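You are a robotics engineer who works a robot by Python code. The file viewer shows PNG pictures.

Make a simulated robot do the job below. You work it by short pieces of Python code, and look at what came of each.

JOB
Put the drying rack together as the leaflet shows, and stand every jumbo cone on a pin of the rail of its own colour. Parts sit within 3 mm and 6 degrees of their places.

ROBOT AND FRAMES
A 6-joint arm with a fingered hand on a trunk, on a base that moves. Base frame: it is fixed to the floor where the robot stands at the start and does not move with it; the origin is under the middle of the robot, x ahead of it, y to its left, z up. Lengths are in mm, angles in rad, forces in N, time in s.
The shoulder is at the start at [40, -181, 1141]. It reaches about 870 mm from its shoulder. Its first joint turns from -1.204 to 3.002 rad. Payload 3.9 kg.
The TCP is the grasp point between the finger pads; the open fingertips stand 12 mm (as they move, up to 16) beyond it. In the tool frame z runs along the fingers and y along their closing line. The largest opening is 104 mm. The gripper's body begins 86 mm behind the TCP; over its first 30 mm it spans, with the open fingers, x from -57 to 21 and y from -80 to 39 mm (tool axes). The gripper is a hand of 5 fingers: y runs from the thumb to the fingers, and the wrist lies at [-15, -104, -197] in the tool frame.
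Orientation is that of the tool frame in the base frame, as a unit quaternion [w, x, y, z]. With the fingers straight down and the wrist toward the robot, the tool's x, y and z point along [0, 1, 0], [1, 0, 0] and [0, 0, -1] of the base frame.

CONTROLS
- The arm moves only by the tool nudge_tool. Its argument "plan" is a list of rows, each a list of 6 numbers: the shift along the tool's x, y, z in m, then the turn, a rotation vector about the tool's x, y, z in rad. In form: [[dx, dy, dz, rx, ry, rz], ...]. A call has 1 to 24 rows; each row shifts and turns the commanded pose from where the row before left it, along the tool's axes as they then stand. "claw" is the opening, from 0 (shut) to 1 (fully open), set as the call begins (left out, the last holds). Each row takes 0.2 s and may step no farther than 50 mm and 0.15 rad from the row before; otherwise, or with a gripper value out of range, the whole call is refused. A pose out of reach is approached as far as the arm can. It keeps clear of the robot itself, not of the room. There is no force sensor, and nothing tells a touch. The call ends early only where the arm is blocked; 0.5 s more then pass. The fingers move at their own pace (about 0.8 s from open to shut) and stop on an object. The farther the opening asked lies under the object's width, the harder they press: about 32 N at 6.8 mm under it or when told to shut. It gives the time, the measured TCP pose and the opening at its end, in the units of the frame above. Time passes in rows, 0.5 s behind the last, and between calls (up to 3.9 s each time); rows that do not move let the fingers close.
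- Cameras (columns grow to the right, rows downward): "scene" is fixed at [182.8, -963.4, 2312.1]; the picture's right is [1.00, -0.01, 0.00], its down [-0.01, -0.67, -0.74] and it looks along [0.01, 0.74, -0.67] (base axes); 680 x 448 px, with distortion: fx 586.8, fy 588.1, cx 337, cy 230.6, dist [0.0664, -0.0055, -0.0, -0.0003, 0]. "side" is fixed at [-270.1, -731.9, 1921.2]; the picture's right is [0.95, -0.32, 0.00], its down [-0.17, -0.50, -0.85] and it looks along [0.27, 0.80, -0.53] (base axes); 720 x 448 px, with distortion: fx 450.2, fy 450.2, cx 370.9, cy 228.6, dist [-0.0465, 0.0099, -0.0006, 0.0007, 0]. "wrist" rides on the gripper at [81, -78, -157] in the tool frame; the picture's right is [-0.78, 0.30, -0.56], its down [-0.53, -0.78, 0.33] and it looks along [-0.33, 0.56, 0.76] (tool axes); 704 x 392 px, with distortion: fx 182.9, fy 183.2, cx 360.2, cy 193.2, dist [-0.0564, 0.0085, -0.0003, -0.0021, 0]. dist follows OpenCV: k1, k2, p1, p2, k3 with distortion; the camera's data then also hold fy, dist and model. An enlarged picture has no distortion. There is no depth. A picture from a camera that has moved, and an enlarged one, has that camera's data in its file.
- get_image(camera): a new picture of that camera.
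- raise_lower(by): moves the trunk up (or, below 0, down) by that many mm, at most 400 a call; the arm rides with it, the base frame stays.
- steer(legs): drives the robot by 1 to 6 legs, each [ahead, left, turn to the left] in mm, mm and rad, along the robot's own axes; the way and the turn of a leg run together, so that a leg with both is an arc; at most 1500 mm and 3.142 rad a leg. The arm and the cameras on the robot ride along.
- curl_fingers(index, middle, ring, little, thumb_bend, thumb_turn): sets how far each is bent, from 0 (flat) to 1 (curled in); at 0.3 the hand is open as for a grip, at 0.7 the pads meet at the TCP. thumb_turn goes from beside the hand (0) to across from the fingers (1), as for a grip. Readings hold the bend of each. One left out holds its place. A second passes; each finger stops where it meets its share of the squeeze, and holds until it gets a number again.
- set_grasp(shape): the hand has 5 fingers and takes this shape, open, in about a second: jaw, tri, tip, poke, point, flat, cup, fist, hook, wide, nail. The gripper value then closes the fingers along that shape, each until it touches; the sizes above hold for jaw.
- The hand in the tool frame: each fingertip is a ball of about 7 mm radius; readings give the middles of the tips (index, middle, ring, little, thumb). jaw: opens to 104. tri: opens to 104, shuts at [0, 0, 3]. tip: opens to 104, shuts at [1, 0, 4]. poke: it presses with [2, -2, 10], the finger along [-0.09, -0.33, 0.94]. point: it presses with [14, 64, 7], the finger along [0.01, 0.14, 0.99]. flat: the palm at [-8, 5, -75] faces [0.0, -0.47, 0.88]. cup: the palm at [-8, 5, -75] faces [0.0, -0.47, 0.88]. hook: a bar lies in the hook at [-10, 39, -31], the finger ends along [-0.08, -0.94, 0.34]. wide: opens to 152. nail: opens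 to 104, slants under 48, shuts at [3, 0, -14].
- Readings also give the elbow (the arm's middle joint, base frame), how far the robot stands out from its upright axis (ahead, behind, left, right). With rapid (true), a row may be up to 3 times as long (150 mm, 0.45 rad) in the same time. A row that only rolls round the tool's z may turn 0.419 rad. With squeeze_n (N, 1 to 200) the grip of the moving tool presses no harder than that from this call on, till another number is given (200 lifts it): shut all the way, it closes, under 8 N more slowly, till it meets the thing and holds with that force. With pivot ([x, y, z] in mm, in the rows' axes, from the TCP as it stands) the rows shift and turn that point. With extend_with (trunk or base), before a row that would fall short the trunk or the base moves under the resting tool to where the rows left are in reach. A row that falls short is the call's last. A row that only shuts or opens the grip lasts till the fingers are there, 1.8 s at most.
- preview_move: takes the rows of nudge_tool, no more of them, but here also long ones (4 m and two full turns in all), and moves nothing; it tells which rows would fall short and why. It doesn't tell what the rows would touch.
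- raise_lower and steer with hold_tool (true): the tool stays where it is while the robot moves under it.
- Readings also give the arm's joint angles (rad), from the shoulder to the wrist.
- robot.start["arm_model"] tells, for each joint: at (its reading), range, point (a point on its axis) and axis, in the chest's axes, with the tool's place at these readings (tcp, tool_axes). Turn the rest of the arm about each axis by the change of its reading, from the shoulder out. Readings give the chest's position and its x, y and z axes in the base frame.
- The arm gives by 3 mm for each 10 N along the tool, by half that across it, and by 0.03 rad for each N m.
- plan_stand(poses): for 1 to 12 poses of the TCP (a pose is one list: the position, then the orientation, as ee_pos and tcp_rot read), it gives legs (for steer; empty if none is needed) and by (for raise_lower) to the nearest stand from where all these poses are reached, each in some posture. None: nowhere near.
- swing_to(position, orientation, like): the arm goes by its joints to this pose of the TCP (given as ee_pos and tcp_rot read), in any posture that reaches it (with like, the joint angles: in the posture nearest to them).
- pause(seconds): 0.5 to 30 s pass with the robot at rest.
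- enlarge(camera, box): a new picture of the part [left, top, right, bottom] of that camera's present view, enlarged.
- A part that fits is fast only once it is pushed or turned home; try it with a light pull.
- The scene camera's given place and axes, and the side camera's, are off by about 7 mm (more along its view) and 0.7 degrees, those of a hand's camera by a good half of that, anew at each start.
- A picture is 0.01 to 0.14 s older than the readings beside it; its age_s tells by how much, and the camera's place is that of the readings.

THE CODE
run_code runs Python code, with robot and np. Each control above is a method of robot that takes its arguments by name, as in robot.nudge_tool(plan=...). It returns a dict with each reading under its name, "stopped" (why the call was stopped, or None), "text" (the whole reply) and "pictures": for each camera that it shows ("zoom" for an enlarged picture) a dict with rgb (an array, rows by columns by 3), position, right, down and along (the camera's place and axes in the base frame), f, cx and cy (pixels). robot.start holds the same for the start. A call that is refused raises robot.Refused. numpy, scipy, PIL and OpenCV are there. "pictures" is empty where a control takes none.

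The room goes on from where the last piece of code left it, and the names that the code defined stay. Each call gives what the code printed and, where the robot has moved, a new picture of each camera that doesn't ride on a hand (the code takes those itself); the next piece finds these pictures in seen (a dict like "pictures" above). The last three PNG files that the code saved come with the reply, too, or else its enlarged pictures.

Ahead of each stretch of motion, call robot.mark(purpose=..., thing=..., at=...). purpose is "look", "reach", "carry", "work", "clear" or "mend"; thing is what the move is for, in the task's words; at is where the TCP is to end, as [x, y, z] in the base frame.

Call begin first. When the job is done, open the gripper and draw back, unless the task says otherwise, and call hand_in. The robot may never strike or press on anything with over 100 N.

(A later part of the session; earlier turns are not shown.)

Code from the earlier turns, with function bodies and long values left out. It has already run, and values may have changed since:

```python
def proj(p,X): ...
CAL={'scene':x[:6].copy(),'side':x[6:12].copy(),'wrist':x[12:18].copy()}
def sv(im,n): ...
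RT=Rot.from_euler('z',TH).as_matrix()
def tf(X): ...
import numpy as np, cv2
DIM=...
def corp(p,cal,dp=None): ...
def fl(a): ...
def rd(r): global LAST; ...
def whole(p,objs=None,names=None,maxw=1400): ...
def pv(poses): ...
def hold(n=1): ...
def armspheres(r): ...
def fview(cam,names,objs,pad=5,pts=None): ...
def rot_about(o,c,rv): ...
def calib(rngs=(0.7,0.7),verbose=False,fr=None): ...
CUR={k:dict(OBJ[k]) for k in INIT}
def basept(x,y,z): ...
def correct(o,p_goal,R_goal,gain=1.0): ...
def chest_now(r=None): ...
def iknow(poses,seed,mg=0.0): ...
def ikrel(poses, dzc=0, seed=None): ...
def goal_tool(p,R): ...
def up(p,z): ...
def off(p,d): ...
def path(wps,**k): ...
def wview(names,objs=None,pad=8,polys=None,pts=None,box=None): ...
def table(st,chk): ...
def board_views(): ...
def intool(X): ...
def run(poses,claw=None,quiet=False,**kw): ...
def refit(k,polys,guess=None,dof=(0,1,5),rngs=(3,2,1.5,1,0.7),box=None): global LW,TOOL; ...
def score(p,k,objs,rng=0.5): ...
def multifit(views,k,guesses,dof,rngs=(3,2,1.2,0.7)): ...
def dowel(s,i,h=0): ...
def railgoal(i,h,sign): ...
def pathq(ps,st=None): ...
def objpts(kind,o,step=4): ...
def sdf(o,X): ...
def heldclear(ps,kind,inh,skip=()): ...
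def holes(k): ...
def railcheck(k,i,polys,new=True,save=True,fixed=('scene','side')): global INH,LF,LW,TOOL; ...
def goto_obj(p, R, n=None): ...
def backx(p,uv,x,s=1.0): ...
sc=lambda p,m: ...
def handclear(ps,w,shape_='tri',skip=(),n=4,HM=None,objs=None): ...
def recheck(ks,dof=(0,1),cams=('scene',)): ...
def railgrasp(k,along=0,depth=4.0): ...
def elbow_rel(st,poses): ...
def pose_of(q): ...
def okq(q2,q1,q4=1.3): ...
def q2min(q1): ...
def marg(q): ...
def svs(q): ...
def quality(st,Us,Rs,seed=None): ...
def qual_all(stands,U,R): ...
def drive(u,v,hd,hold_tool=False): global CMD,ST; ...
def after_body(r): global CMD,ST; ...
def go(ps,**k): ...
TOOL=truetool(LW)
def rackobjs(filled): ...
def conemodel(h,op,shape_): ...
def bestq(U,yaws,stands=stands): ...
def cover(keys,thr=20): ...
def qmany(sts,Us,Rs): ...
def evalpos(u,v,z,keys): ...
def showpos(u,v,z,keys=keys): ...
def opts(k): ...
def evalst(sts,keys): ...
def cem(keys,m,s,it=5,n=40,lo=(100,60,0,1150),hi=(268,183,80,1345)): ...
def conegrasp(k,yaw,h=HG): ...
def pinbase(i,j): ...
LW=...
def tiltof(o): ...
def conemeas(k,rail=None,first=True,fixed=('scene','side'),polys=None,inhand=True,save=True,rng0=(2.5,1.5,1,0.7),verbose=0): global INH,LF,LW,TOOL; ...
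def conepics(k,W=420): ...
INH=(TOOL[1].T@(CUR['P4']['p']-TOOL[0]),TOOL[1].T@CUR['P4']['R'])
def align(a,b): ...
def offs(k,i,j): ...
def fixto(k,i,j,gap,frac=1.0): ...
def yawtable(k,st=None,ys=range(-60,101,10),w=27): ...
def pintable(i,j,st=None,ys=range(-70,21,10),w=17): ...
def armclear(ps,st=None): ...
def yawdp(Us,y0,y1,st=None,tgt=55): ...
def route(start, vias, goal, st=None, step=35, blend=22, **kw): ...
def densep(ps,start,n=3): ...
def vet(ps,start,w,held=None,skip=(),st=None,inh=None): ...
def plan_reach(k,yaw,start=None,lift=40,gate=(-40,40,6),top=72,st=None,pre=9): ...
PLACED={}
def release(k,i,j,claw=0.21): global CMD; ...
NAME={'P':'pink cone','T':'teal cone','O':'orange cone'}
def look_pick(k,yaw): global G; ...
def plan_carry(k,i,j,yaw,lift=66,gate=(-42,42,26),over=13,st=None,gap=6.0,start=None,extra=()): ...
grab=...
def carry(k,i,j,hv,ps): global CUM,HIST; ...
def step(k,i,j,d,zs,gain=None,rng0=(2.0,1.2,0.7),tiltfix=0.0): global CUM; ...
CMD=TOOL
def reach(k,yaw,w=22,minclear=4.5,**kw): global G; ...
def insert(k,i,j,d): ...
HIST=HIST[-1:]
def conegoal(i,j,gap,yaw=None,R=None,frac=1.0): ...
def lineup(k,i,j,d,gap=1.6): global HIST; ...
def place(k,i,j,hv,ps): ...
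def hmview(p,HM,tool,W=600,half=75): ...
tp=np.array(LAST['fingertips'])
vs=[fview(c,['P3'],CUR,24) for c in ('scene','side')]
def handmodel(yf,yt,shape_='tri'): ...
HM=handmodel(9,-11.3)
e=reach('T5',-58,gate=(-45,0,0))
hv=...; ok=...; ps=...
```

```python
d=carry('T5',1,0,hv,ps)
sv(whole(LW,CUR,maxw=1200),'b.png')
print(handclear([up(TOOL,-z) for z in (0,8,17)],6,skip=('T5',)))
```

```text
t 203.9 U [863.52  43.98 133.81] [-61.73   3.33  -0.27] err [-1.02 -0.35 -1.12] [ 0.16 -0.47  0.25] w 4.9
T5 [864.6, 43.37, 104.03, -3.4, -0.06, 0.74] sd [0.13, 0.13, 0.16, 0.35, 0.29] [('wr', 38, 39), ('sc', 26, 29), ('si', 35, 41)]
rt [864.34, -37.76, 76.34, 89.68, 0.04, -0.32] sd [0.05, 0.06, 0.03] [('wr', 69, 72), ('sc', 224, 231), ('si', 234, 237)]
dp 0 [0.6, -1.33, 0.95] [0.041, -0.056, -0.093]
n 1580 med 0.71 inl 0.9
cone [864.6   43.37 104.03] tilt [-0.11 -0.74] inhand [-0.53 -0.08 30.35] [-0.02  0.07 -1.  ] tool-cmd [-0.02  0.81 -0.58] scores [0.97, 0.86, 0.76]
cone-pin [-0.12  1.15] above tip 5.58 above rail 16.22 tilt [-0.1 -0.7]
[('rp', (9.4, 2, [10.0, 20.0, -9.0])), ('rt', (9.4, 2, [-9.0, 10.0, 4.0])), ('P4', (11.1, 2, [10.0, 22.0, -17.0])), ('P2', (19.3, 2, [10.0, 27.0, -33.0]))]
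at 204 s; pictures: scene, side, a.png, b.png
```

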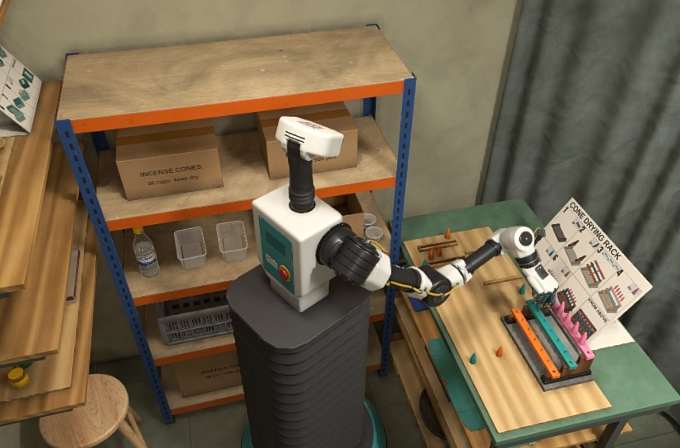

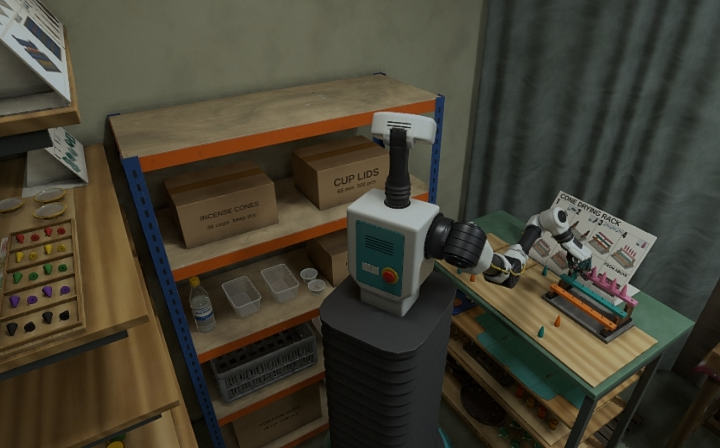

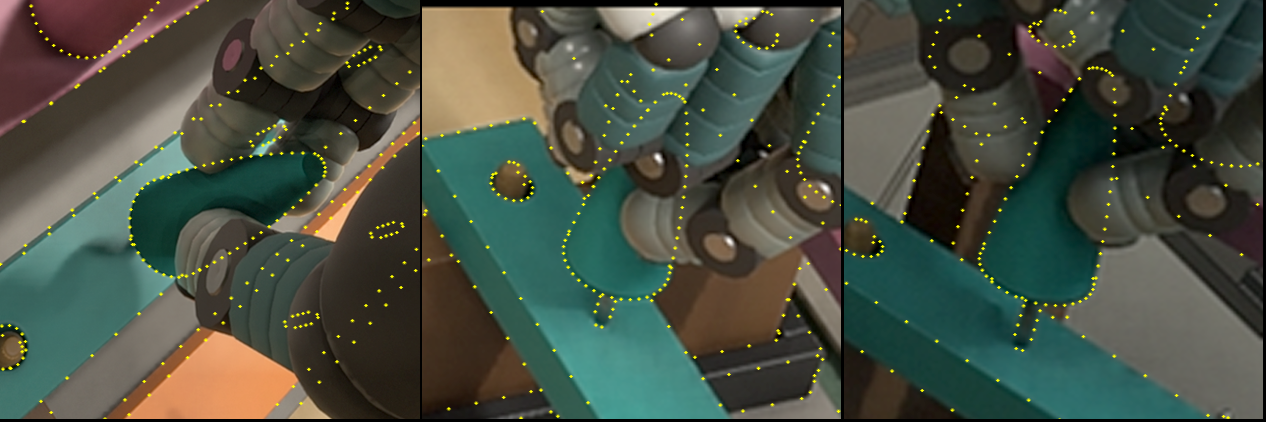

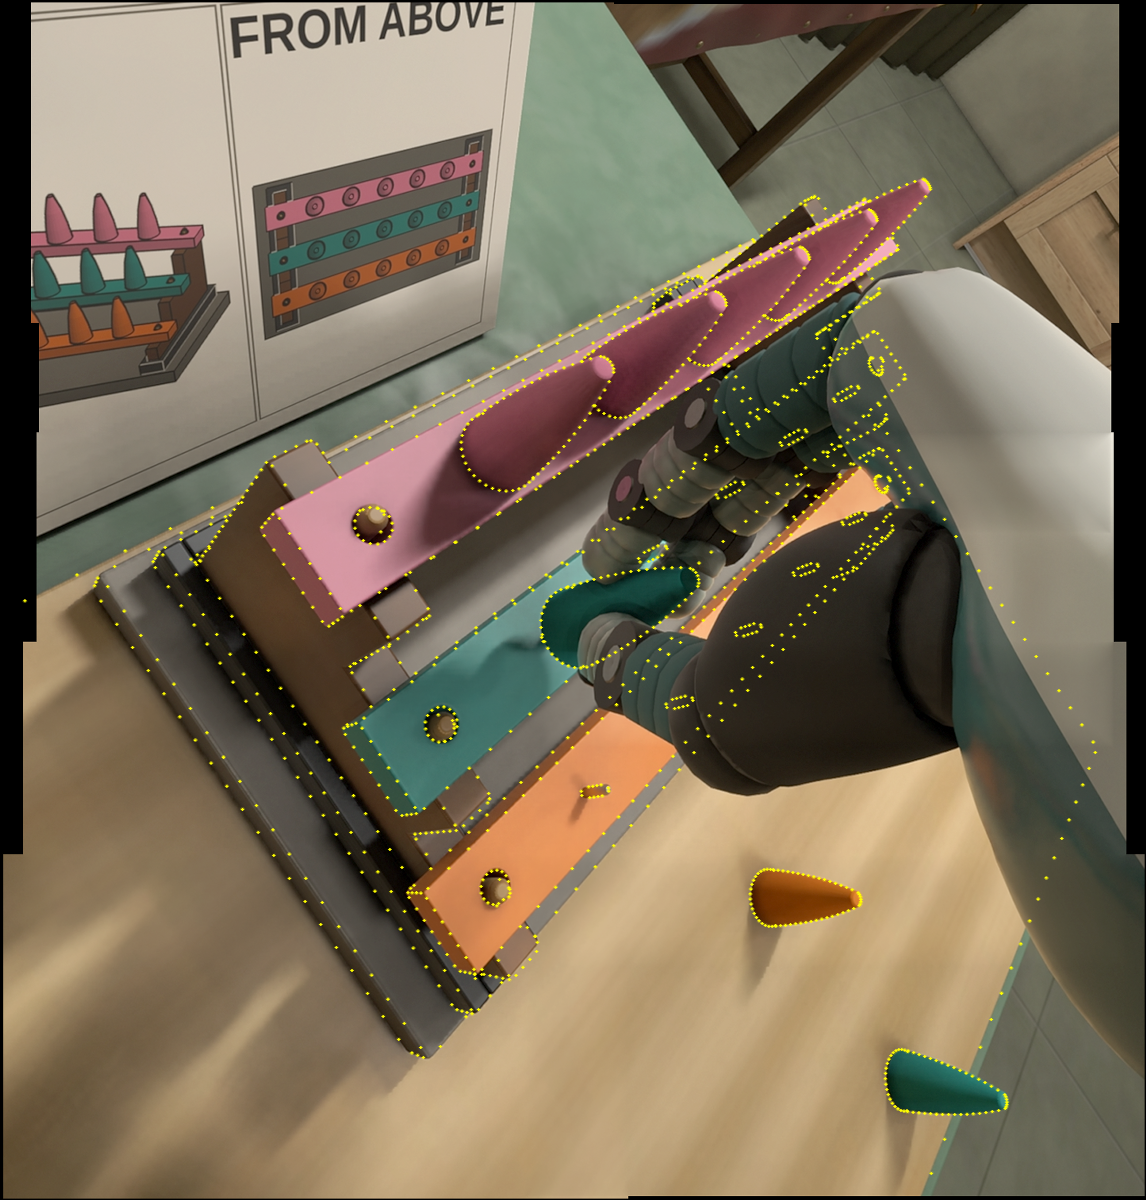

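```python
d=lineup('T5',1,0,d)
ok=False
if np.linalg.norm(d[:2])<1.3: ok,d=insert('T5',1,0,d)
print(ok)
if ok:
    for gate in ((-40,30,10),(-25,45,18)):
        G,ps=plan_reach('T3',5,gate=gate,start=TOOL,top=110);vet(ps[1:],ps[0],19)
    pintable(1,1,w=18,ys=range(-70,-44,5))
```

```text
T5 [864.43, 41.4, 100.08, -3.38, 0.0, 0.84] sd [0.13, 0.13, 0.17, 0.35, 0.29] [('wr', 38, 39), ('sc', 24, 29), ('si', 33, 48)]
rt [864.42, -37.74, 76.34, 89.7, 0.04, -0.32] sd [0.05, 0.06, 0.03] [('wr', 67, 71), ('sc', 221, 225), ('si', 221, 223)]
dp 0 [-0.09, 0.26, 1.07] [-0.082, -0.062, -0.163]
n 1564 med 0.65 inl 0.89
cone [864.43  41.4  100.08] tilt [-0.05 -0.84] inhand [-0.56 -0.08 30.42] [-0.02  0.07 -1.  ] tool-cmd [-0.25 -0.22 -0.49] scores [0.97, 0.76, 0.65]
cone-pin [-0.35 -0.82] above tip 1.63 above rail 12.27 tilt [-0.  -0.8]
  cmd [ 0.1  -0.92 -3.98] got [-0.22 -1.98 -3.95] turned 0.0
T5 [864.13, 41.56, 95.38, -3.4, -0.09, 0.9] sd [0.14, 0.14, 0.18, 0.36, 0.29] [('wr', 38, 39), ('sc', 20, 26), ('si', 31, 42)]
rt [864.44, -37.71, 76.34, 89.71, 0.04, -0.32] sd [0.05, 0.06, 0.03] [('wr', 64, 69), ('sc', 212, 219), ('si', 215, 218)]
dp 0 [1.42, -0.91, 0.3] [-0.056, -0.05, -0.041]
n 1539 med 0.65 inl 0.89
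cone [864.13  41.56  95.38] tilt [-0.14 -0.89] inhand [-0.45 -0.14 30.3 ] [-0.02  0.07 -1.  ] tool-cmd [-0.82 -0.55  0.52] scores [0.97, 0.46, 0.6]
cone-pin [-0.66 -0.7 ] above tip -3.08 above rail 7.56 tilt [-0.1 -0.9]
  cmd [ 0.2   0.39 -5.83] got [-0.31  0.12 -4.71] turned 0.0
T5 [864.11, 42.18, 87.86, -3.39, 0.02, 0.56] sd [0.13, 0.14, 0.15, 0.35, 0.29] [('wr', 38, 39), ('sc', 29, 30), ('si', 38, 43)]
rt [864.4, -37.78, 76.34, 89.7, 0.04, -0.32] sd [0.05, 0.06, 0.03] [('wr', 61, 66), ('sc', 208, 212), ('si', 219, 222)]
dp 0 [1.36, -0.23, 1.47] [-0.042, -0.018, -0.055]
n 1537 med 0.62 inl 0.89
cone [864.11  42.18  87.86] tilt [-0.01 -0.56] inhand [-0.75 -0.01 30.34] [-0.01  0.06 -1.  ] tool-cmd [-0.95  0.01  1.08] scores [0.95, 0.93, 0.86]
cone-pin [-0.65 -0.01] above tip -10.6 above rail 0.04 tilt [-0.  -0.6]
  cmd [ 0.28  0.3  -8.06] got [ 0.01  0.7  -7.52] turned 0.0
True
n=17 err 0 sv 61 margin 0.30 q4 0.72..1.35 maxdq 0.13 arm [('rp', 71), ('rt', 76)]
 hand [('T3', 4.8, 16.7), ('T5', 5.7, 0.0), ('P4', 14.1, 0.0)] 
  [(864, 44, 148, -62), (858, 49, 159, -60), (844, 59, 163, -55), (830, 71, 167, -49), (830, 82, 166, -44), (841, 98, 163, -38), (854, 117, 159, -30), (868, 136, 154, -22), (880, 153, 150, -14), (892, 169, 147, -7), (901, 182, 144, -1), (907, 190, 139, 4), (909, 193, 121, 5), (909, 193, 89, 5), (909, 193, 64, 5), (909, 193, 47, 5), (909, 193, 40, 5)]
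n=17 err 0 sv 61 margin 0.34 q4 0.72..1.33 maxdq 0.11 arm [('rp', 71), ('rt', 76)]
 hand [('T3', 4.8, 16.7), ('T5', 5.7, 0.0), ('P4', 14.0, 0.0)] 
  [(864, 44, 148, -62), (862, 49, 159, -60), (856, 59, 164, -54), (848, 73, 170, -48), (842, 86, 174, -41), (847, 101, 172, -36), (859, 119, 166, -28), (872, 138, 160, -21), (884, 156, 154, -13), (894, 171, 149, -6), (902, 183, 145, 0), (907, 191, 138, 5), (909, 193, 118, 5), (909, 193, 87, 5), (909, 193, 63, 5), (909, 193, 47, 5), (909, 193, 40, 5)]
pin 1 1 -70:71/2 -65:77/4 -60:82/6 -55:87/6 -50:90/6 -45:93/5
at 207 s; pictures: scene, side, a.png
```

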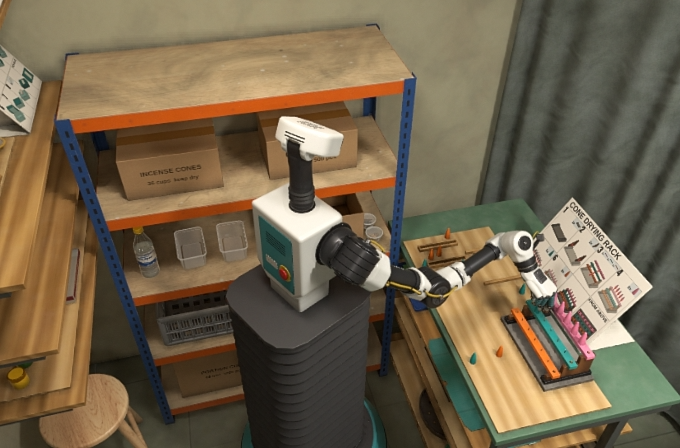

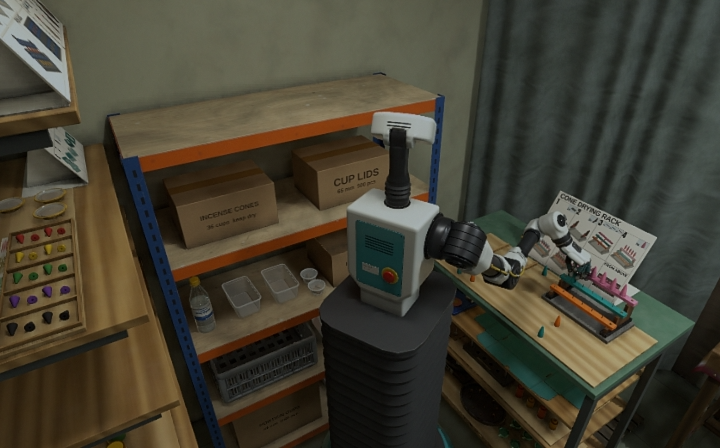

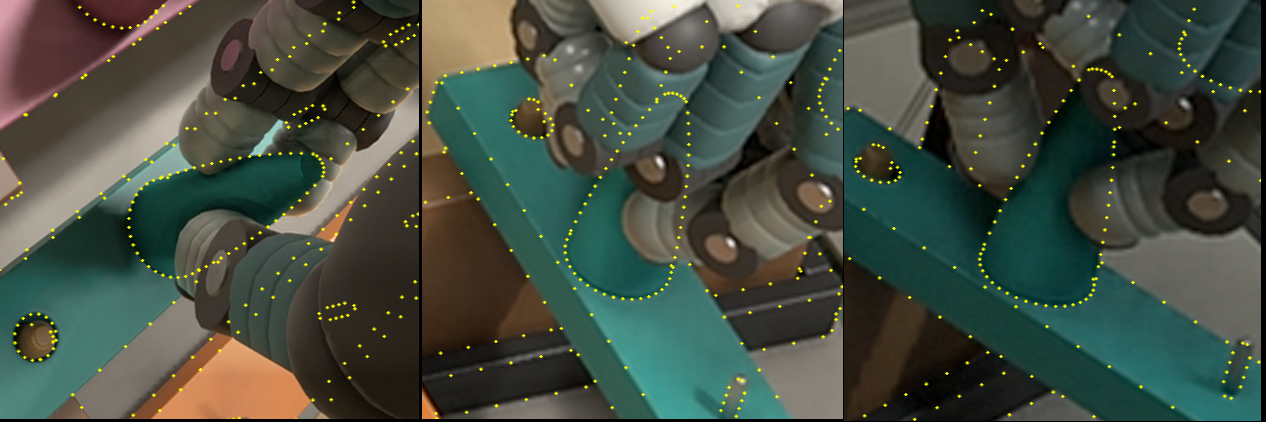

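```python
def grab(k,yaw,fixed=('scene','side'),claw=0.22):
    global INH,CMD,G
    G=conegrasp(k,yaw);e=G[0]-TOOL[0];e[:2]*=0.85;e[2]-=0.2;tg=(CMD[0]+e,CMD[1]);h=-e[2]
    r=run([up(tg,h*0.68),up(tg,h*0.25),tg],claw=claw,quiet=True);e=look_pick(k,yaw)
    if np.linalg.norm(e[:2])>1.8 or abs(e[2])>2.5: print('NOT CENTRED');return False
    r=run(hold(1),claw=0,squeeze_n=7);print(r['fingertips'][:2],r['fingertips'][4])
    INH=(TOOL[1].T@(CUR[k]['p']-TOOL[0]),TOOL[1].T@CUR[k]['R']);conemeas(k,fixed=fixed);CMD=TOOL;return True
d=release('T5',1,0,claw=0.175)
e=reach('T3',5,w=18,gate=(-18,50,18),top=110,pre=14)
if np.linalg.norm(e[:2])<4.5:
    ok=grab('T3',5)
    if ok: hv,ps=plan_carry('T3',1,1,-57,lift=112,gate=(-42,42,30));print(pv(ps))
```

```text
T5 [863.57, 41.68, 87.82, -3.39, 0.2, -0.05] sd [0.13, 0.14, 0.16, 0.38, 0.3] [('wr', 43, 51), ('sc', 25, 28), ('si', 48, 50)]
rt [864.4, -37.81, 76.34, 89.71, 0.04, -0.32] sd [0.05, 0.06, 0.03] [('wr', 59, 65), ('sc', 201, 206), ('si', 218, 221)]
dp 0 [1.21, -0.55, 1.63] [0.01, 0.046, -0.064]
n 1493 med 0.62 inl 0.89
cone [863.57  41.68  87.82] tilt [0.21 0.04] inhand [-0.64 -0.3  29.03] [-0.    0.06 -1.  ] tool-cmd [-1.38 -0.86 -0.24] scores [0.82, 0.86, 0.9]
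cone-pin [-1.18 -0.48] above tip -10.63 above rail 0.0 tilt [0.2 0. ]
n=16 err 0 sv 64 margin 0.34 q4 0.74..1.29 maxdq 0.12 arm [('rp', 73), ('rt', 80)]
 hand [('T3', 5.5, 15.7), ('T5', 5.8, 0.0), ('P4', 14.7, 0.0)] 
  [(864, 44, 147, -62), (862, 49, 158, -59), (857, 62, 163, -53), (851, 79, 170, -46), (848, 95, 173, -40), (857, 112, 169, -33), (870, 131, 162, -25), (881, 149, 156, -17), (892, 166, 151, -9), (900, 180, 146, -2), (906, 189, 142, 3), (909, 193, 126, 5), (909, 193, 95, 5), (909, 193, 69, 5), (909, 193, 53, 5), (909, 193, 45, 5)]
t 211.8 U [909.99 190.99  45.61] [ 4.5   2.75 -0.26] err [ 1.09 -2.44  0.18] [-0.28  0.23 -0.51] w 18.3
T3 [910.37, 192.87, 0.0, 0.0, 0.0, 0.0] sd [0.1, 0.09] [('wr', 55, 61)]
n 59 med 0.34 inl 0.93
tool [909.25 191.71  46.39] [ 4.6  2.7 -0.4] vs cmd [ 0.36 -1.73  0.97]
moved [-0.05 -0.1   0.  ] score 0.87 tool-G [ 0.41 -1.63 14.97]
T3 [910.59, 192.99, 0.0, 0.0, 0.0, 0.0] sd [0.11, 0.09] [('wr', 57, 61)]
n 60 med 0.43 inl 0.95
tool [908.75 193.82  31.21] [ 4.59  2.56 -0.44] vs cmd [ 0.21 -1.01  0.95]
moved [0.22 0.12 0.  ] score 0.93 tool-G [-0.31  0.36 -0.22]
t 213.9 U [909.9  194.19  30.91] [ 4.5   2.75 -0.26] err [ 1.36 -0.63  0.64] [-0.28  0.23 -0.51] w 4.6
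[[9.3, 9.1, 4.1], [-9.3, 8.7, 5.8]] [-0.2, -11.6, 2.9]
T3 [909.75, 193.23, -0.02, -0.01, 0.18, -0.14] sd [0.13, 0.12, 0.17, 0.28, 0.31] [('wr', 39, 39), ('sc', 45, 47), ('si', 35, 37)]
n 123 med 0.38 inl 0.97
cone [909.75 193.23  -0.02] tilt [0.18 0.14] inhand [-0.66 -0.34 31.21] [-0.    0.05 -1.  ] tool-cmd [ 0.03 -0.81  0.91] scores [1.0, 0.96, 0.92]
n=16 err 0 sv 70 margin 0.33 q4 0.81..1.43 maxdq 0.12 arm [('rp', 87), ('sA', 96)]
 hand [('P2', 12.7, 15.7), ('T5', 14.9, 15.7), ('rp', 17.1, 15.7)] held [('rt', 9.5, 15.7), ('T5', 13.0, 12.3), ('rp', 23.8, 15.0)]
  [(909, 194, 65, 5), (909, 194, 98, 5), (908, 194, 127, 5), (905, 188, 142, 3), (898, 175, 146, -2), (886, 155, 149, -8), (873, 132, 153, -16), (860, 110, 156, -23), (846, 87, 159, -31), (834, 66, 163, -37), (827, 50, 164, -42), (833, 35, 161, -47), (849, 20, 155, -52), (860, 8, 150, -56), (865, 4, 142, -57), (865, 4, 136, -57)]
every row is in reach
fingertips at the last pose, as now bent (base frame): [[856.0, 198.0, 937.0], [844.0, 185.0, 936.0], [819.0, 187.0, 996.0], [810.0, 180.0, 1003.0], [835.0, 206.0, 937.0]]
at 214 s; pictures: scene, side, b.png, a.png
```

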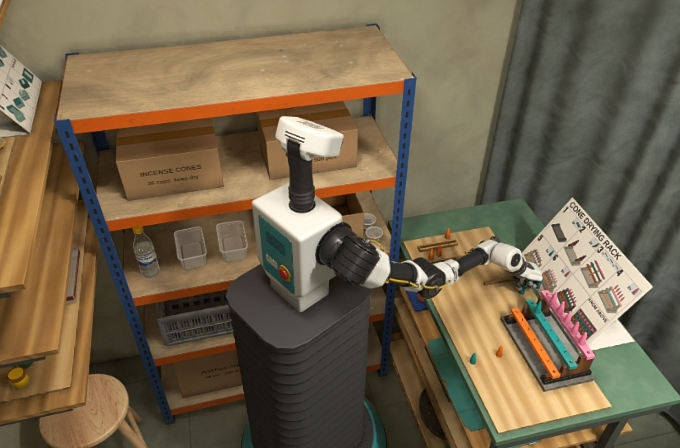

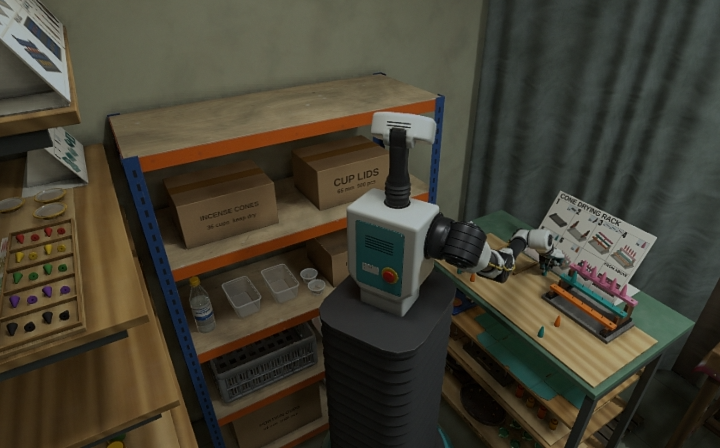

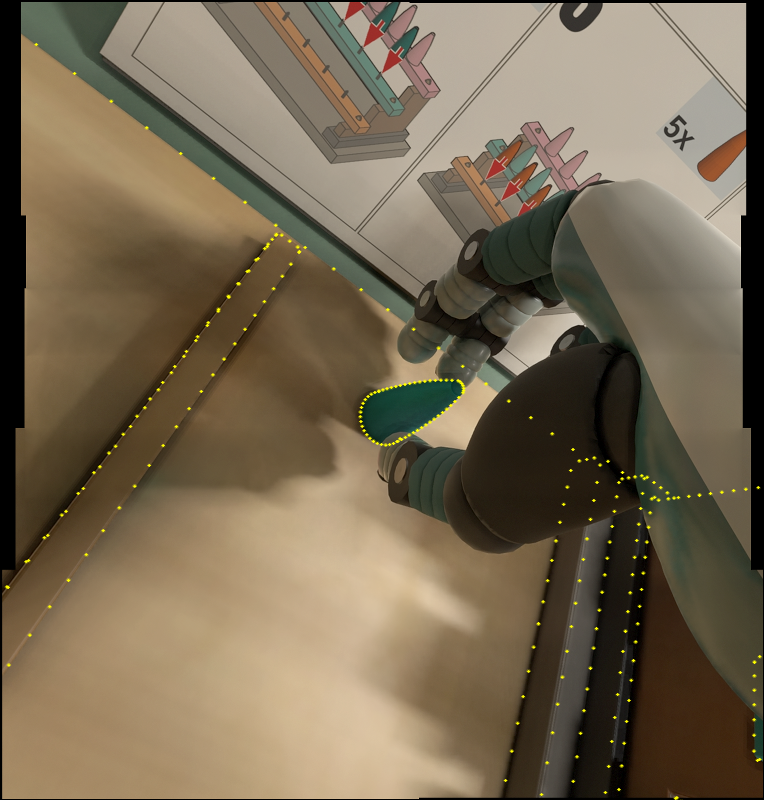

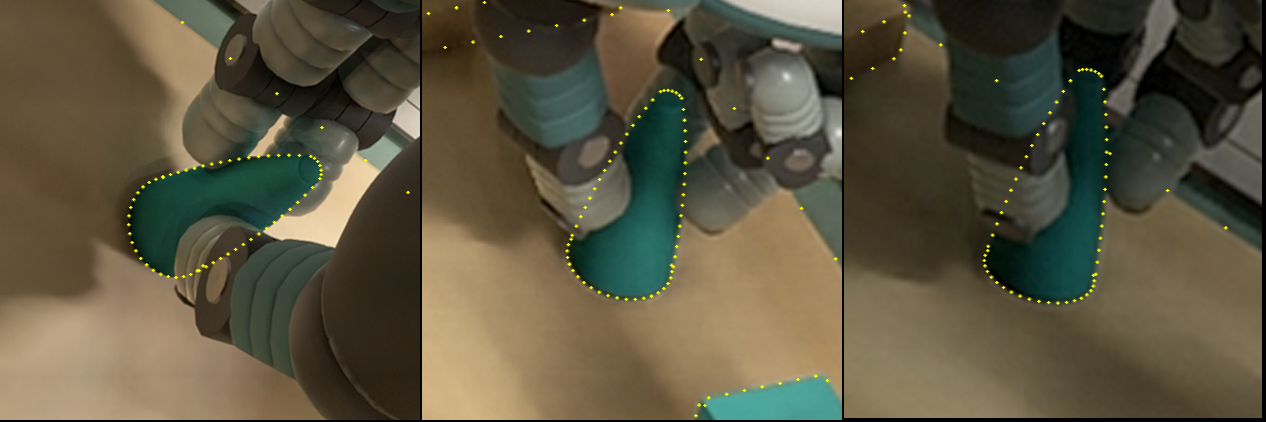

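```python
hv,ps=plan_carry('T3',1,1,-54,lift=112,gate=(-44,42,30))
ok,d=place('T3',1,1,hv,ps);print(ok)
print(handclear([TOOL],18,skip=('T3',)))
sv(whole(LW,CUR,maxw=1100),'b.png')
```

```text
n=16 err 0 sv 70 margin 0.33 q4 0.81..1.44 maxdq 0.12 arm [('rp', 87), ('sA', 96)]
 hand [('P2', 12.0, 15.7), ('T5', 15.6, 15.7), ('rp', 16.9, 15.7)] held [('rt', 9.5, 15.7), ('T5', 13.9, 12.3), ('rp', 23.6, 14.7)]
  [(909, 194, 64, 5), (909, 194, 97, 5), (908, 194, 126, 5), (905, 189, 141, 3), (898, 176, 146, -1), (886, 157, 149, -8), (873, 134, 152, -15), (860, 112, 156, -23), (846, 89, 159, -30), (834, 69, 162, -37), (826, 52, 164, -41), (830, 37, 162, -46), (846, 21, 156, -50), (860, 8, 150, -53), (864, 4, 142, -54), (864, 4, 136, -54)]
t 217.7 U [864.35   2.63 133.11] [-53.66   3.44  -0.19] err [-0.11 -1.36 -2.55] [ 0.21 -0.35  0.33] w 3.2
T3 [865.82, 3.27, 102.07, -58.25, 0.68, 2.31] sd [0.13, 0.13, 0.15, 0.32, 0.27] [('wr', 39, 39), ('sc', 23, 28), ('si', 43, 46)]
rt [864.4, -37.8, 76.34, 89.71, 0.04, -0.32] sd [0.04, 0.06, 0.03] [('wr', 84, 97), ('sc', 210, 214), ('si', 201, 208)]
dp 0 [-0.43, -0.77, -0.24] [-0.083, 0.002, 0.004]
n 1376 med 0.59 inl 0.91
cone [865.82   3.27 102.07] tilt [-1.61 -1.79] inhand [ 0.81 -0.35 31.05] [-0.05  0.07 -1.  ] tool-cmd [-0.02  0.04 -2.56] scores [1.0, 0.68, 0.91]
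cone-pin [1.28 1.08] above tip 3.59 above rail 14.23 tilt [-1.6 -1.8]
T3 [865.06, 2.23, 100.16, -58.3, -0.17, 0.12] sd [0.13, 0.13, 0.16, 0.32, 0.27] [('wr', 39, 39), ('sc', 22, 30), ('si', 38, 46)]
rt [864.38, -37.81, 76.34, 89.72, 0.04, -0.32] sd [0.05, 0.06, 0.03] [('wr', 78, 102), ('sc', 204, 210), ('si', 207, 210)]
dp 0 [1.53, 0.23, 0.93] [-0.027, 0.082, -0.058]
n 1384 med 0.62 inl 0.88
cone [865.06   2.23 100.16] tilt [-0.2   0.08] inhand [ 0.85 -0.36 31.  ] [-0.05  0.07 -1.  ] tool-cmd [ 0.22 -0.05 -2.53] scores [0.97, 0.63, 0.8]
cone-pin [0.55 0.04] above tip 1.67 above rail 12.31 tilt [-0.2  0.1]
  cmd [-1.02 -0.86 -1.99] got [-0.73 -1.03 -1.91] turned 2.2
T3 [865.13, 2.7, 94.95, -58.29, -0.06, 0.38] sd [0.13, 0.14, 0.18, 0.35, 0.28] [('wr', 39, 39), ('sc', 16, 28), ('si', 27, 40)]
rt [864.39, -37.82, 76.34, 89.72, 0.04, -0.32] sd [0.05, 0.06, 0.03] [('wr', 83, 99), ('sc', 200, 206), ('si', 200, 204)]
dp 0 [1.67, 0.15, 0.22] [0.107, -0.008, 0.029]
n 1349 med 0.59 inl 0.87
cone [865.13   2.7   94.95] tilt [-0.36 -0.15] inhand [ 0.85 -0.36 31.19] [-0.05  0.07 -1.  ] tool-cmd [ 0.46  0.28 -1.68] scores [1.0, 0.5, 0.65]
cone-pin [0.61 0.53] above tip -3.53 above rail 7.11 tilt [-0.4 -0.2]
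  cmd [-0.24  0.14 -5.87] got [ 0.06  0.49 -5.21] turned 0.0
T3 [864.32, 2.86, 87.88, -58.26, -0.11, -0.32] sd [0.14, 0.16, 0.15, 0.38, 0.29] [('wr', 37, 38), ('sc', 27, 31), ('si', 40, 44)]
rt [864.39, -37.82, 76.34, 89.72, 0.04, -0.32] sd [0.05, 0.06, 0.03] [('wr', 74, 96), ('sc', 199, 204), ('si', 191, 194)]
dp 0 [0.39, -1.04, 0.06] [-0.04, 0.04, -0.095]
n 1329 med 0.59 inl 0.89
cone [864.32   2.86  87.88] tilt [0.21 0.26] inhand [ 0.56 -0.4  30.78] [-0.04  0.07 -1.  ] tool-cmd [ 0.34  0.89 -1.56] scores [0.92, 0.87, 0.91]
cone-pin [-0.2   0.69] above tip -10.6 above rail 0.03 tilt [0.2 0.3]
  cmd [-0.43 -0.35 -7.61] got [-0.81  0.16 -7.07] turned 0.0
True
[('rp', (5.9, 0, [9.0, 23.0, -4.0])), ('T5', (7.7, 0, [0.0, -25.0, -12.0])), ('P2', (7.8, 0, [10.0, 29.0, -17.0])), ('P1', (12.7, 0, [-10.0, 42.0, -28.0]))]
at 220 s; pictures: scene, side, a.png, b.png
```

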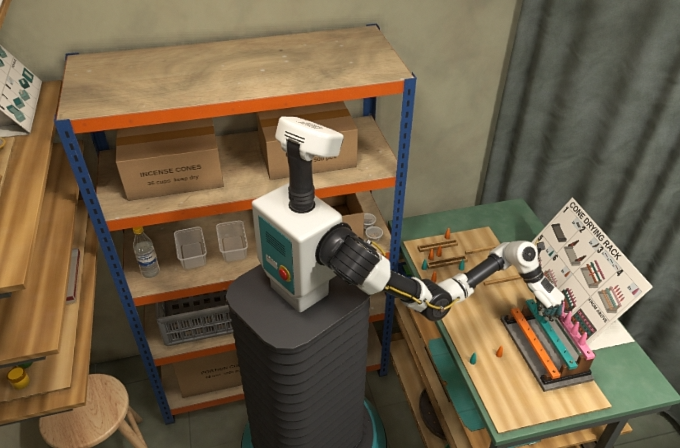

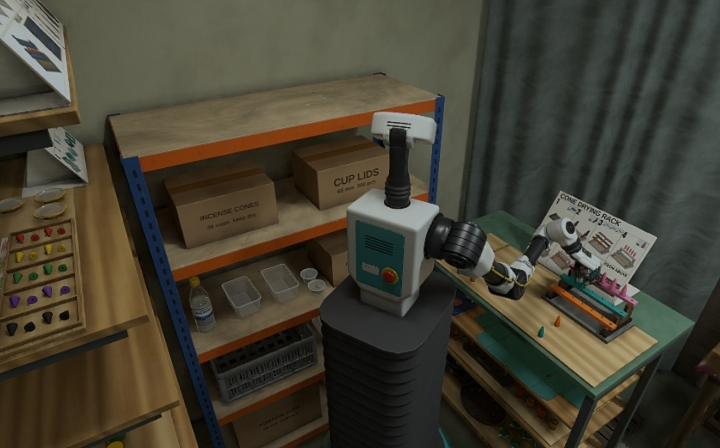

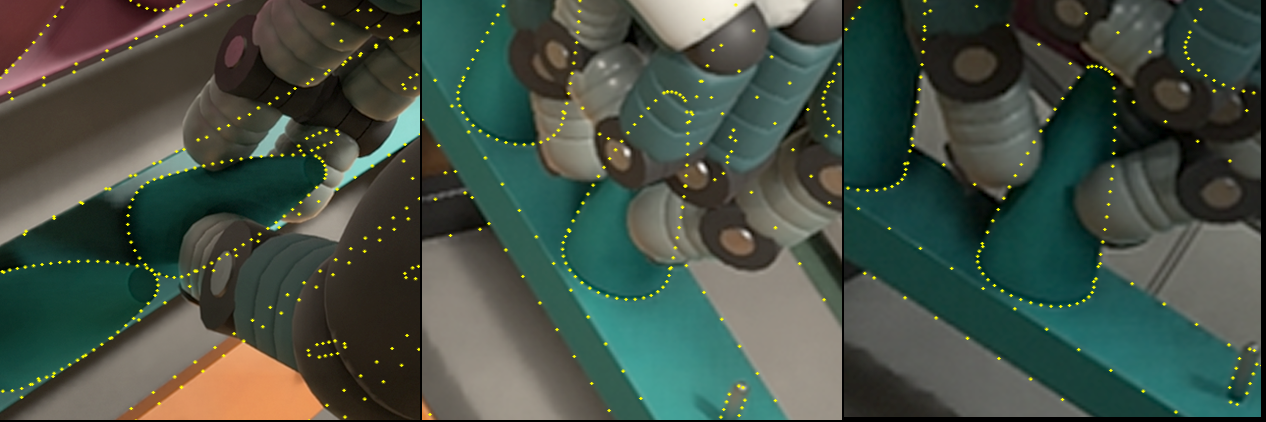

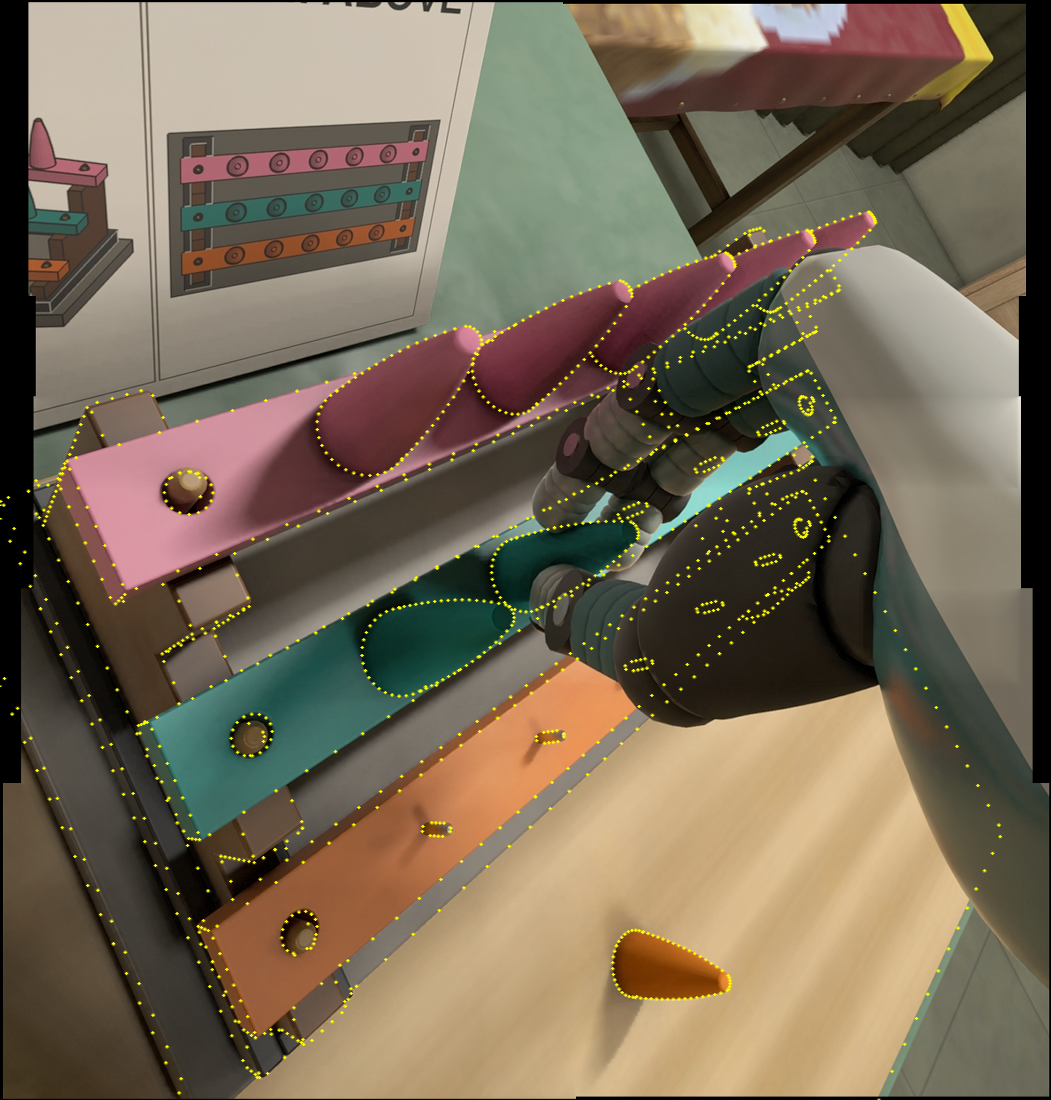

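```python
d=release('T3',1,1,claw=0.175)
print({k:round(score(LW,k,CUR),2) for k in PLACED})
e=reach('T4',-52,w=18,gate=(-45,-4,0),pre=14)
if np.linalg.norm(e[:2])<4.5:
    ok=grab('T4',-52)
    if ok: hv,ps=plan_carry('T4',1,2,-54,gate=(-50,0,14));print(pv(ps))
```

```text
T3 [864.46, 2.83, 87.88, -58.26, -0.22, -0.18] sd [0.13, 0.16, 0.15, 0.39, 0.3] [('wr', 47, 50), ('sc', 34, 37), ('si', 53, 57)]
rt [864.39, -37.82, 76.34, 89.72, 0.04, -0.32] sd [0.05, 0.06, 0.03] [('wr', 72, 92), ('sc', 192, 196), ('si', 190, 193)]
dp 0 [0.76, -0.12, 1.51] [0.017, 0.05, -0.014]
n 1333 med 0.56 inl 0.91
cone [864.46   2.83  87.88] tilt [0.04 0.28] inhand [ 0.66 -0.36 29.91] [-0.04  0.06 -1.  ] tool-cmd [ 0.4   0.75 -2.43] scores [0.82, 0.84, 0.86]
cone-pin [-0.05  0.65] above tip -10.6 above rail 0.04 tilt [0.  0.3]
{'P4': 0.93, 'P2': 0.85, 'P1': 0.9, 'P5': 0.94, 'P3': 1.0, 'T5': 0.92, 'T3': 0.82}
n=13 err 0 sv 69 margin 0.14 q4 1.12..2.08 maxdq 0.18 arm [('board', 98), ('P4', 111)]
 hand [('T4', 5.5, 12.7), ('T3', 5.9, 0.0), ('P2', 10.1, 0.0)] 
  [(864, 5, 146, -54), (856, 4, 154, -53), (837, 2, 158, -52), (806, -1, 154, -51), (767, -7, 143, -50), (727, -13, 131, -50), (689, -19, 121, -50), (659, -23, 112, -51), (639, -27, 104, -52), (630, -28, 88, -52), (629, -28, 67, -52), (629, -28, 52, -52), (629, -28, 45, -52)]
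t 225.6 U [628.75 -29.19  46.61] [-52.43   3.03  -0.03] err [-0.57 -1.24  1.18] [-0.04  0.01 -0.43] w 19.0
T4 [629.35, -29.28, 0.0, 0.0, 0.0, 0.0] sd [0.07, 0.12] [('wr', 59, 61)]
n 60 med 0.5 inl 0.98
tool [628.63 -27.08  47.42] [-52.33   2.9   -0.13] vs cmd [-0.69  0.87  1.99]
moved [-0.41  0.21  0.  ] score 0.9 tool-G [-0.27  0.66 15.99]
T4 [629.34, -29.22, 0.0, 0.0, 0.0, 0.0] sd [0.07, 0.15] [('wr', 55, 58)]
n 56 med 0.5 inl 0.98
tool [630.12 -26.43  32.41] [-52.32   2.89  -0.13] vs cmd [0.56 2.09 3.17]
moved [-0.01  0.06  0.  ] score 0.88 tool-G [1.22 1.26 0.98]
t 227.6 U [630.23 -29.43  31.21] [-52.43   3.03  -0.03] err [ 0.68 -0.91  1.97] [-0.04  0.01 -0.43] w 5.6
[[8.7, 8.8, 4.1], [-8.9, 11.4, 4.1]] [0.0, -11.0, 3.1]
T4 [629.18, -30.22, 0.53, 0.01, 1.02, -0.4] sd [0.15, 0.15, 0.19, 0.43, 0.3] [('wr', 34, 39), ('sc', 24, 25), ('si', 36, 38)]
n 101 med 0.48 inl 0.93
cone [629.18 -30.22   0.53] tilt [1.02 0.4 ] inhand [-2.68  0.69 31.39] [ 0.02  0.06 -1.  ] tool-cmd [0.43 1.79 2.6 ] scores [0.84, 0.96, 0.84]
n=12 err 0 sv 70 margin 0.16 q4 1.16..2.06 maxdq 0.15 arm [('board', 99), ('P4', 104)]
 hand [('P1', 10.9, 11.7), ('T3', 15.1, 11.7), ('rp', 16.4, 11.7)] held [('rt', 9.4, 11.7), ('T3', 22.6, 11.7), ('rp', 23.7, 10.7)]
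  [(630, -27, 63, -52), (632, -27, 87, -52), (643, -27, 101, -52), (667, -28, 108, -51), (703, -30, 118, -50), (743, -31, 130, -50), (783, -33, 141, -50), (817, -34, 148, -52), (843, -34, 149, -53), (860, -34, 148, -54), (865, -34, 142, -54), (865, -34, 136, -54)]
every row is in reach
fingertips at the last pose, as now bent (base frame): [[864.0, 160.0, 938.0], [853.0, 145.0, 938.0], [827.0, 147.0, 998.0], [818.0, 140.0, 1004.0], [843.0, 166.0, 938.0]]
at 228 s; pictures: scene, side, b.png, a.png
```

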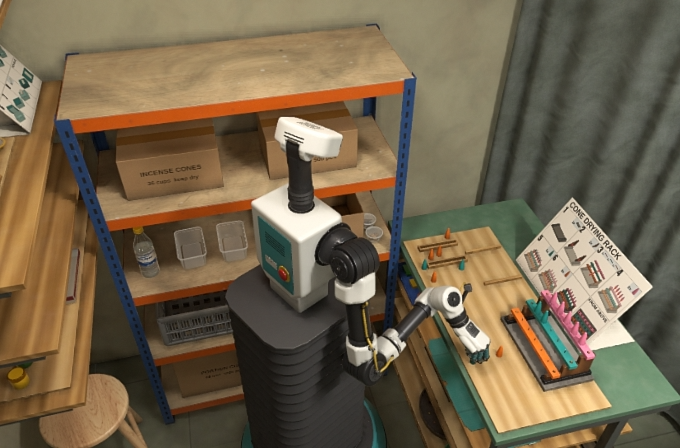

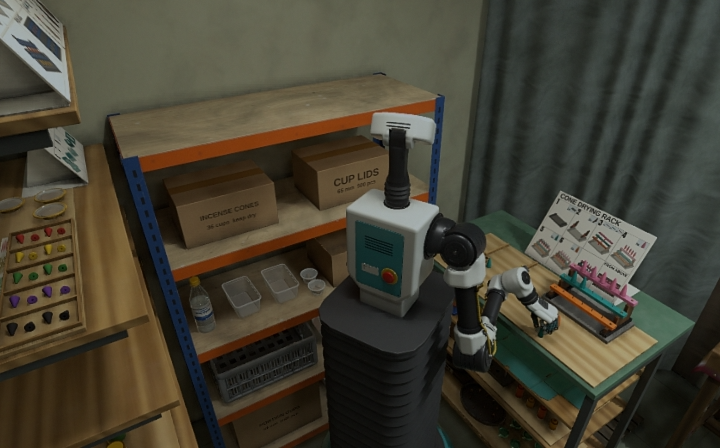

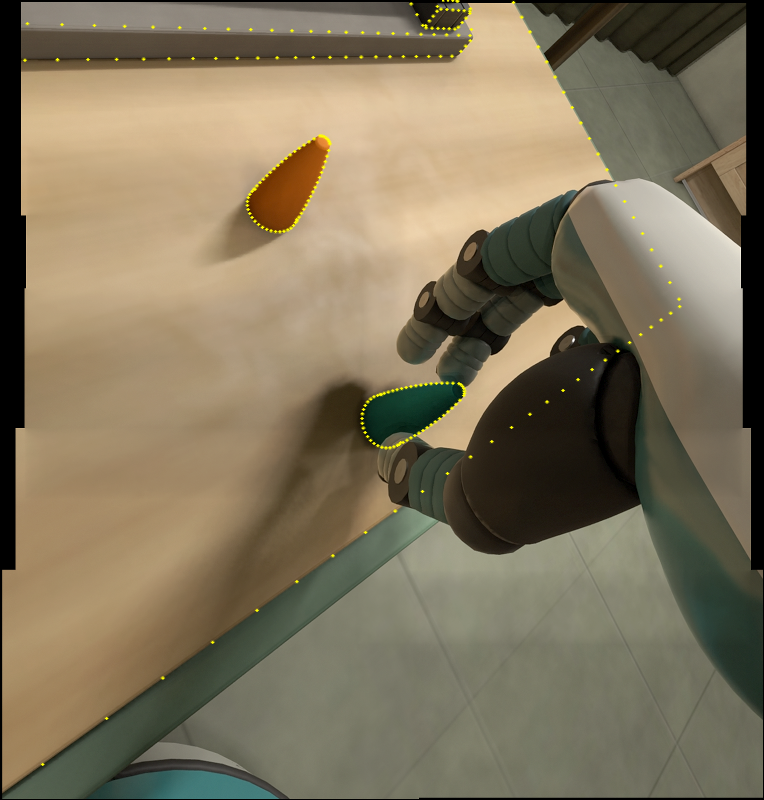

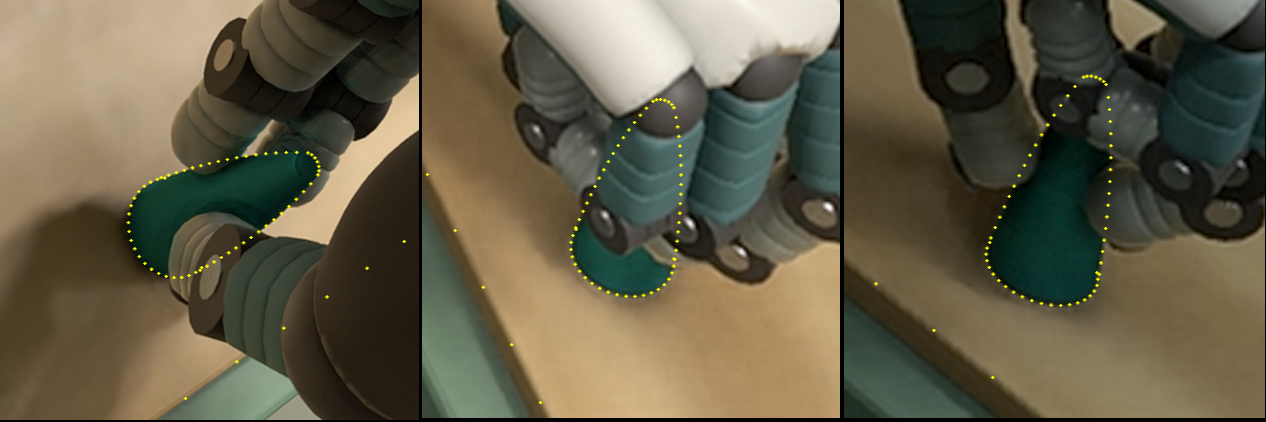

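```python
EP=np.array([0.43,1.79,2.6])
def grab(k,yaw,fixed=('scene','side'),claw=0.22):
    global INH,CMD,G,EP
    G=conegrasp(k,yaw);e=G[0]-TOOL[0];e[:2]*=0.85;e[2]-=0.2;tg=(CMD[0]+e,CMD[1]);h=-e[2]
    r=run([up(tg,h*0.68),up(tg,h*0.25),tg],claw=claw,quiet=True);e=look_pick(k,yaw)
    if np.linalg.norm(e[:2])>2.0 or abs(e[2])>2.5: print('NOT CENTRED');return False
    r=run(hold(1),claw=0,squeeze_n=7);print(r['fingertips'][:2],r['fingertips'][4])
    INH=(TOOL[1].T@(CUR[k]['p']-TOOL[0]),TOOL[1].T@CUR[k]['R']);conemeas(k,fixed=fixed);EP=RT.T@(TOOL[0]-CMD[0]);CMD=TOOL;return True
def plan_carry(k,i,j,yaw,lift=66,gate=(-42,42,26),over=13,st=None,gap=6.3,start=None,extra=()):
    start=start or CMD;hv=off(conegoal(i,j,gap,yaw),0.55*EP);h=tf(hv[0]);a=tf(start[0])+[0,0,lift]
    ps=route(start,[a]+list(extra)+([h+np.array(gate)] if gate is not None else [])+[h+[0,0,over]],hv,st);vet(ps[1:],ps[0],6,held=k,st=st);return hv,ps
hv,ps=plan_carry('T4',1,2,-55,gate=(-50,0,14))
ok,d=place('T4',1,2,hv,ps);print(ok)
print(handclear([TOOL],18,skip=('T4',)))
```

```text
n=12 err 0 sv 70 margin 0.16 q4 1.15..2.06 maxdq 0.16 arm [('board', 99), ('P4', 104)]
 hand [('P1', 10.9, 11.7), ('T3', 14.6, 11.7), ('rp', 17.1, 11.7)] held [('rt', 10.2, 11.7), ('T3', 21.9, 11.7), ('rp', 23.5, 11.7)]
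  [(630, -27, 64, -52), (632, -27, 87, -52), (644, -27, 101, -52), (668, -28, 109, -51), (703, -29, 119, -50), (744, -31, 131, -50), (783, -32, 142, -50), (816, -33, 150, -52), (843, -33, 151, -54), (860, -33, 150, -55), (865, -33, 144, -55), (865, -33, 138, -55)]
t 231.2 U [864.87 -33.31 135.81] [-54.84   3.29  -0.22] err [-0.56 -0.27 -1.72] [ 0.24 -0.02  0.15] w 5.6
T4 [865.57, -34.25, 104.76, -2.34, 0.94, 2.16] sd [0.13, 0.13, 0.16, 0.32, 0.28] [('wr', 39, 39), ('sc', 24, 29), ('si', 43, 48)]
rt [864.36, -37.84, 76.34, 89.72, 0.04, -0.32] sd [0.04, 0.07, 0.03] [('wr', 58, 79), ('sc', 198, 203), ('si', 189, 195)]
dp 0 [0.78, -0.84, 0.01] [-0.016, 0.005, -0.12]
n 1297 med 0.57 inl 0.92
cone [865.57 -34.25 104.76] tilt [ 0.85 -2.2 ] inhand [-1.4   0.05 30.82] [-0.01  0.1  -1.  ] tool-cmd [ 0.38  1.12 -2.  ] scores [1.0, 0.66, 0.85]
cone-pin [1.27 3.58] above tip 6.24 above rail 16.88 tilt [ 0.8 -2.2]
T4 [863.84, -38.28, 100.2, -2.35, 0.02, 0.46] sd [0.13, 0.13, 0.17, 0.34, 0.28] [('wr', 38, 39), ('sc', 25, 32), ('si', 40, 49)]
rt [864.4, -37.84, 76.34, 89.7, 0.04, -0.32] sd [0.04, 0.07, 0.03] [('wr', 65, 80), ('sc', 183, 189), ('si', 184, 187)]
dp 0 [0.94, 0.24, 0.56] [0.018, -0.061, -0.154]
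n 1217 med 0.56 inl 0.92
cone [863.84 -38.28 100.2 ] tilt [-0.   -0.46] inhand [-1.48  0.09 31.05] [-0.02  0.1  -1.  ] tool-cmd [-0.34 -0.02 -1.69] scores [0.87, 0.66, 0.76]
cone-pin [-0.5  -0.45] above tip 1.68 above rail 12.32 tilt [-0.  -0.5]
  cmd [-1.01 -2.87 -4.64] got [-1.77 -4.04 -4.56] turned 2.1
T4 [863.38, -37.52, 94.53, -2.38, 0.4, -0.1] sd [0.18, 0.15, 0.22, 0.41, 0.33] [('wr', 36, 38), ('sc', 24, 33), ('si', 33, 48)]
rt [864.39, -37.84, 76.34, 89.71, 0.04, -0.32] sd [0.04, 0.08, 0.03] [('wr', 66, 80), ('sc', 177, 181), ('si', 176, 182)]
dp 0 [0.55, -0.96, 1.33] [0.041, -0.039, -0.071]
n 1181 med 0.57 inl 0.92
cone [863.38 -37.52  94.53] tilt [0.4  0.09] inhand [-1.62 -0.05 30.76] [-0.    0.09 -1.  ] tool-cmd [-1.2  -0.26 -1.74] scores [0.76, 0.53, 0.62]
cone-pin [-0.94  0.31] above tip -3.99 above rail 6.65 tilt [0.4 0.1]
  cmd [ 0.6   0.93 -5.88] got [-0.44  0.76 -5.67] turned 0.0
T4 [864.42, -38.3, 88.14, -2.36, -0.12, -0.22] sd [0.13, 0.14, 0.16, 0.38, 0.29] [('wr', 37, 38), ('sc', 29, 31), ('si', 35, 44)]
rt [864.39, -37.85, 76.34, 89.7, 0.04, -0.32] sd [0.05, 0.07, 0.03] [('wr', 68, 78), ('sc', 171, 177), ('si', 176, 180)]
dp 0 [0.7, -0.01, 0.01] [-0.013, -0.039, -0.073]
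n 1146 med 0.51 inl 0.94
cone [864.42 -38.3   88.14] tilt [-0.11  0.23] inhand [-1.67  0.15 30.92] [-0.01  0.09 -1.  ] tool-cmd [-0.73 -0.52 -0.85] scores [0.89, 0.94, 0.77]
cone-pin [ 0.1  -0.46] above tip -10.38 above rail 0.26 tilt [-0.1  0.2]
  cmd [ 0.49 -0.32 -7.15] got [ 1.04 -0.77 -6.39] turned 0.0
True
[('rp', (6.5, 0, [9.0, 23.0, -4.0])), ('T3', (8.2, 0, [0.0, -25.0, -12.0])), ('P1', (8.6, 0, [10.0, 27.0, -9.0])), ('rt', (14.2, 0, [-9.0, 16.0, 4.0]))]
at 234 s; pictures: scene, side, a.png
```

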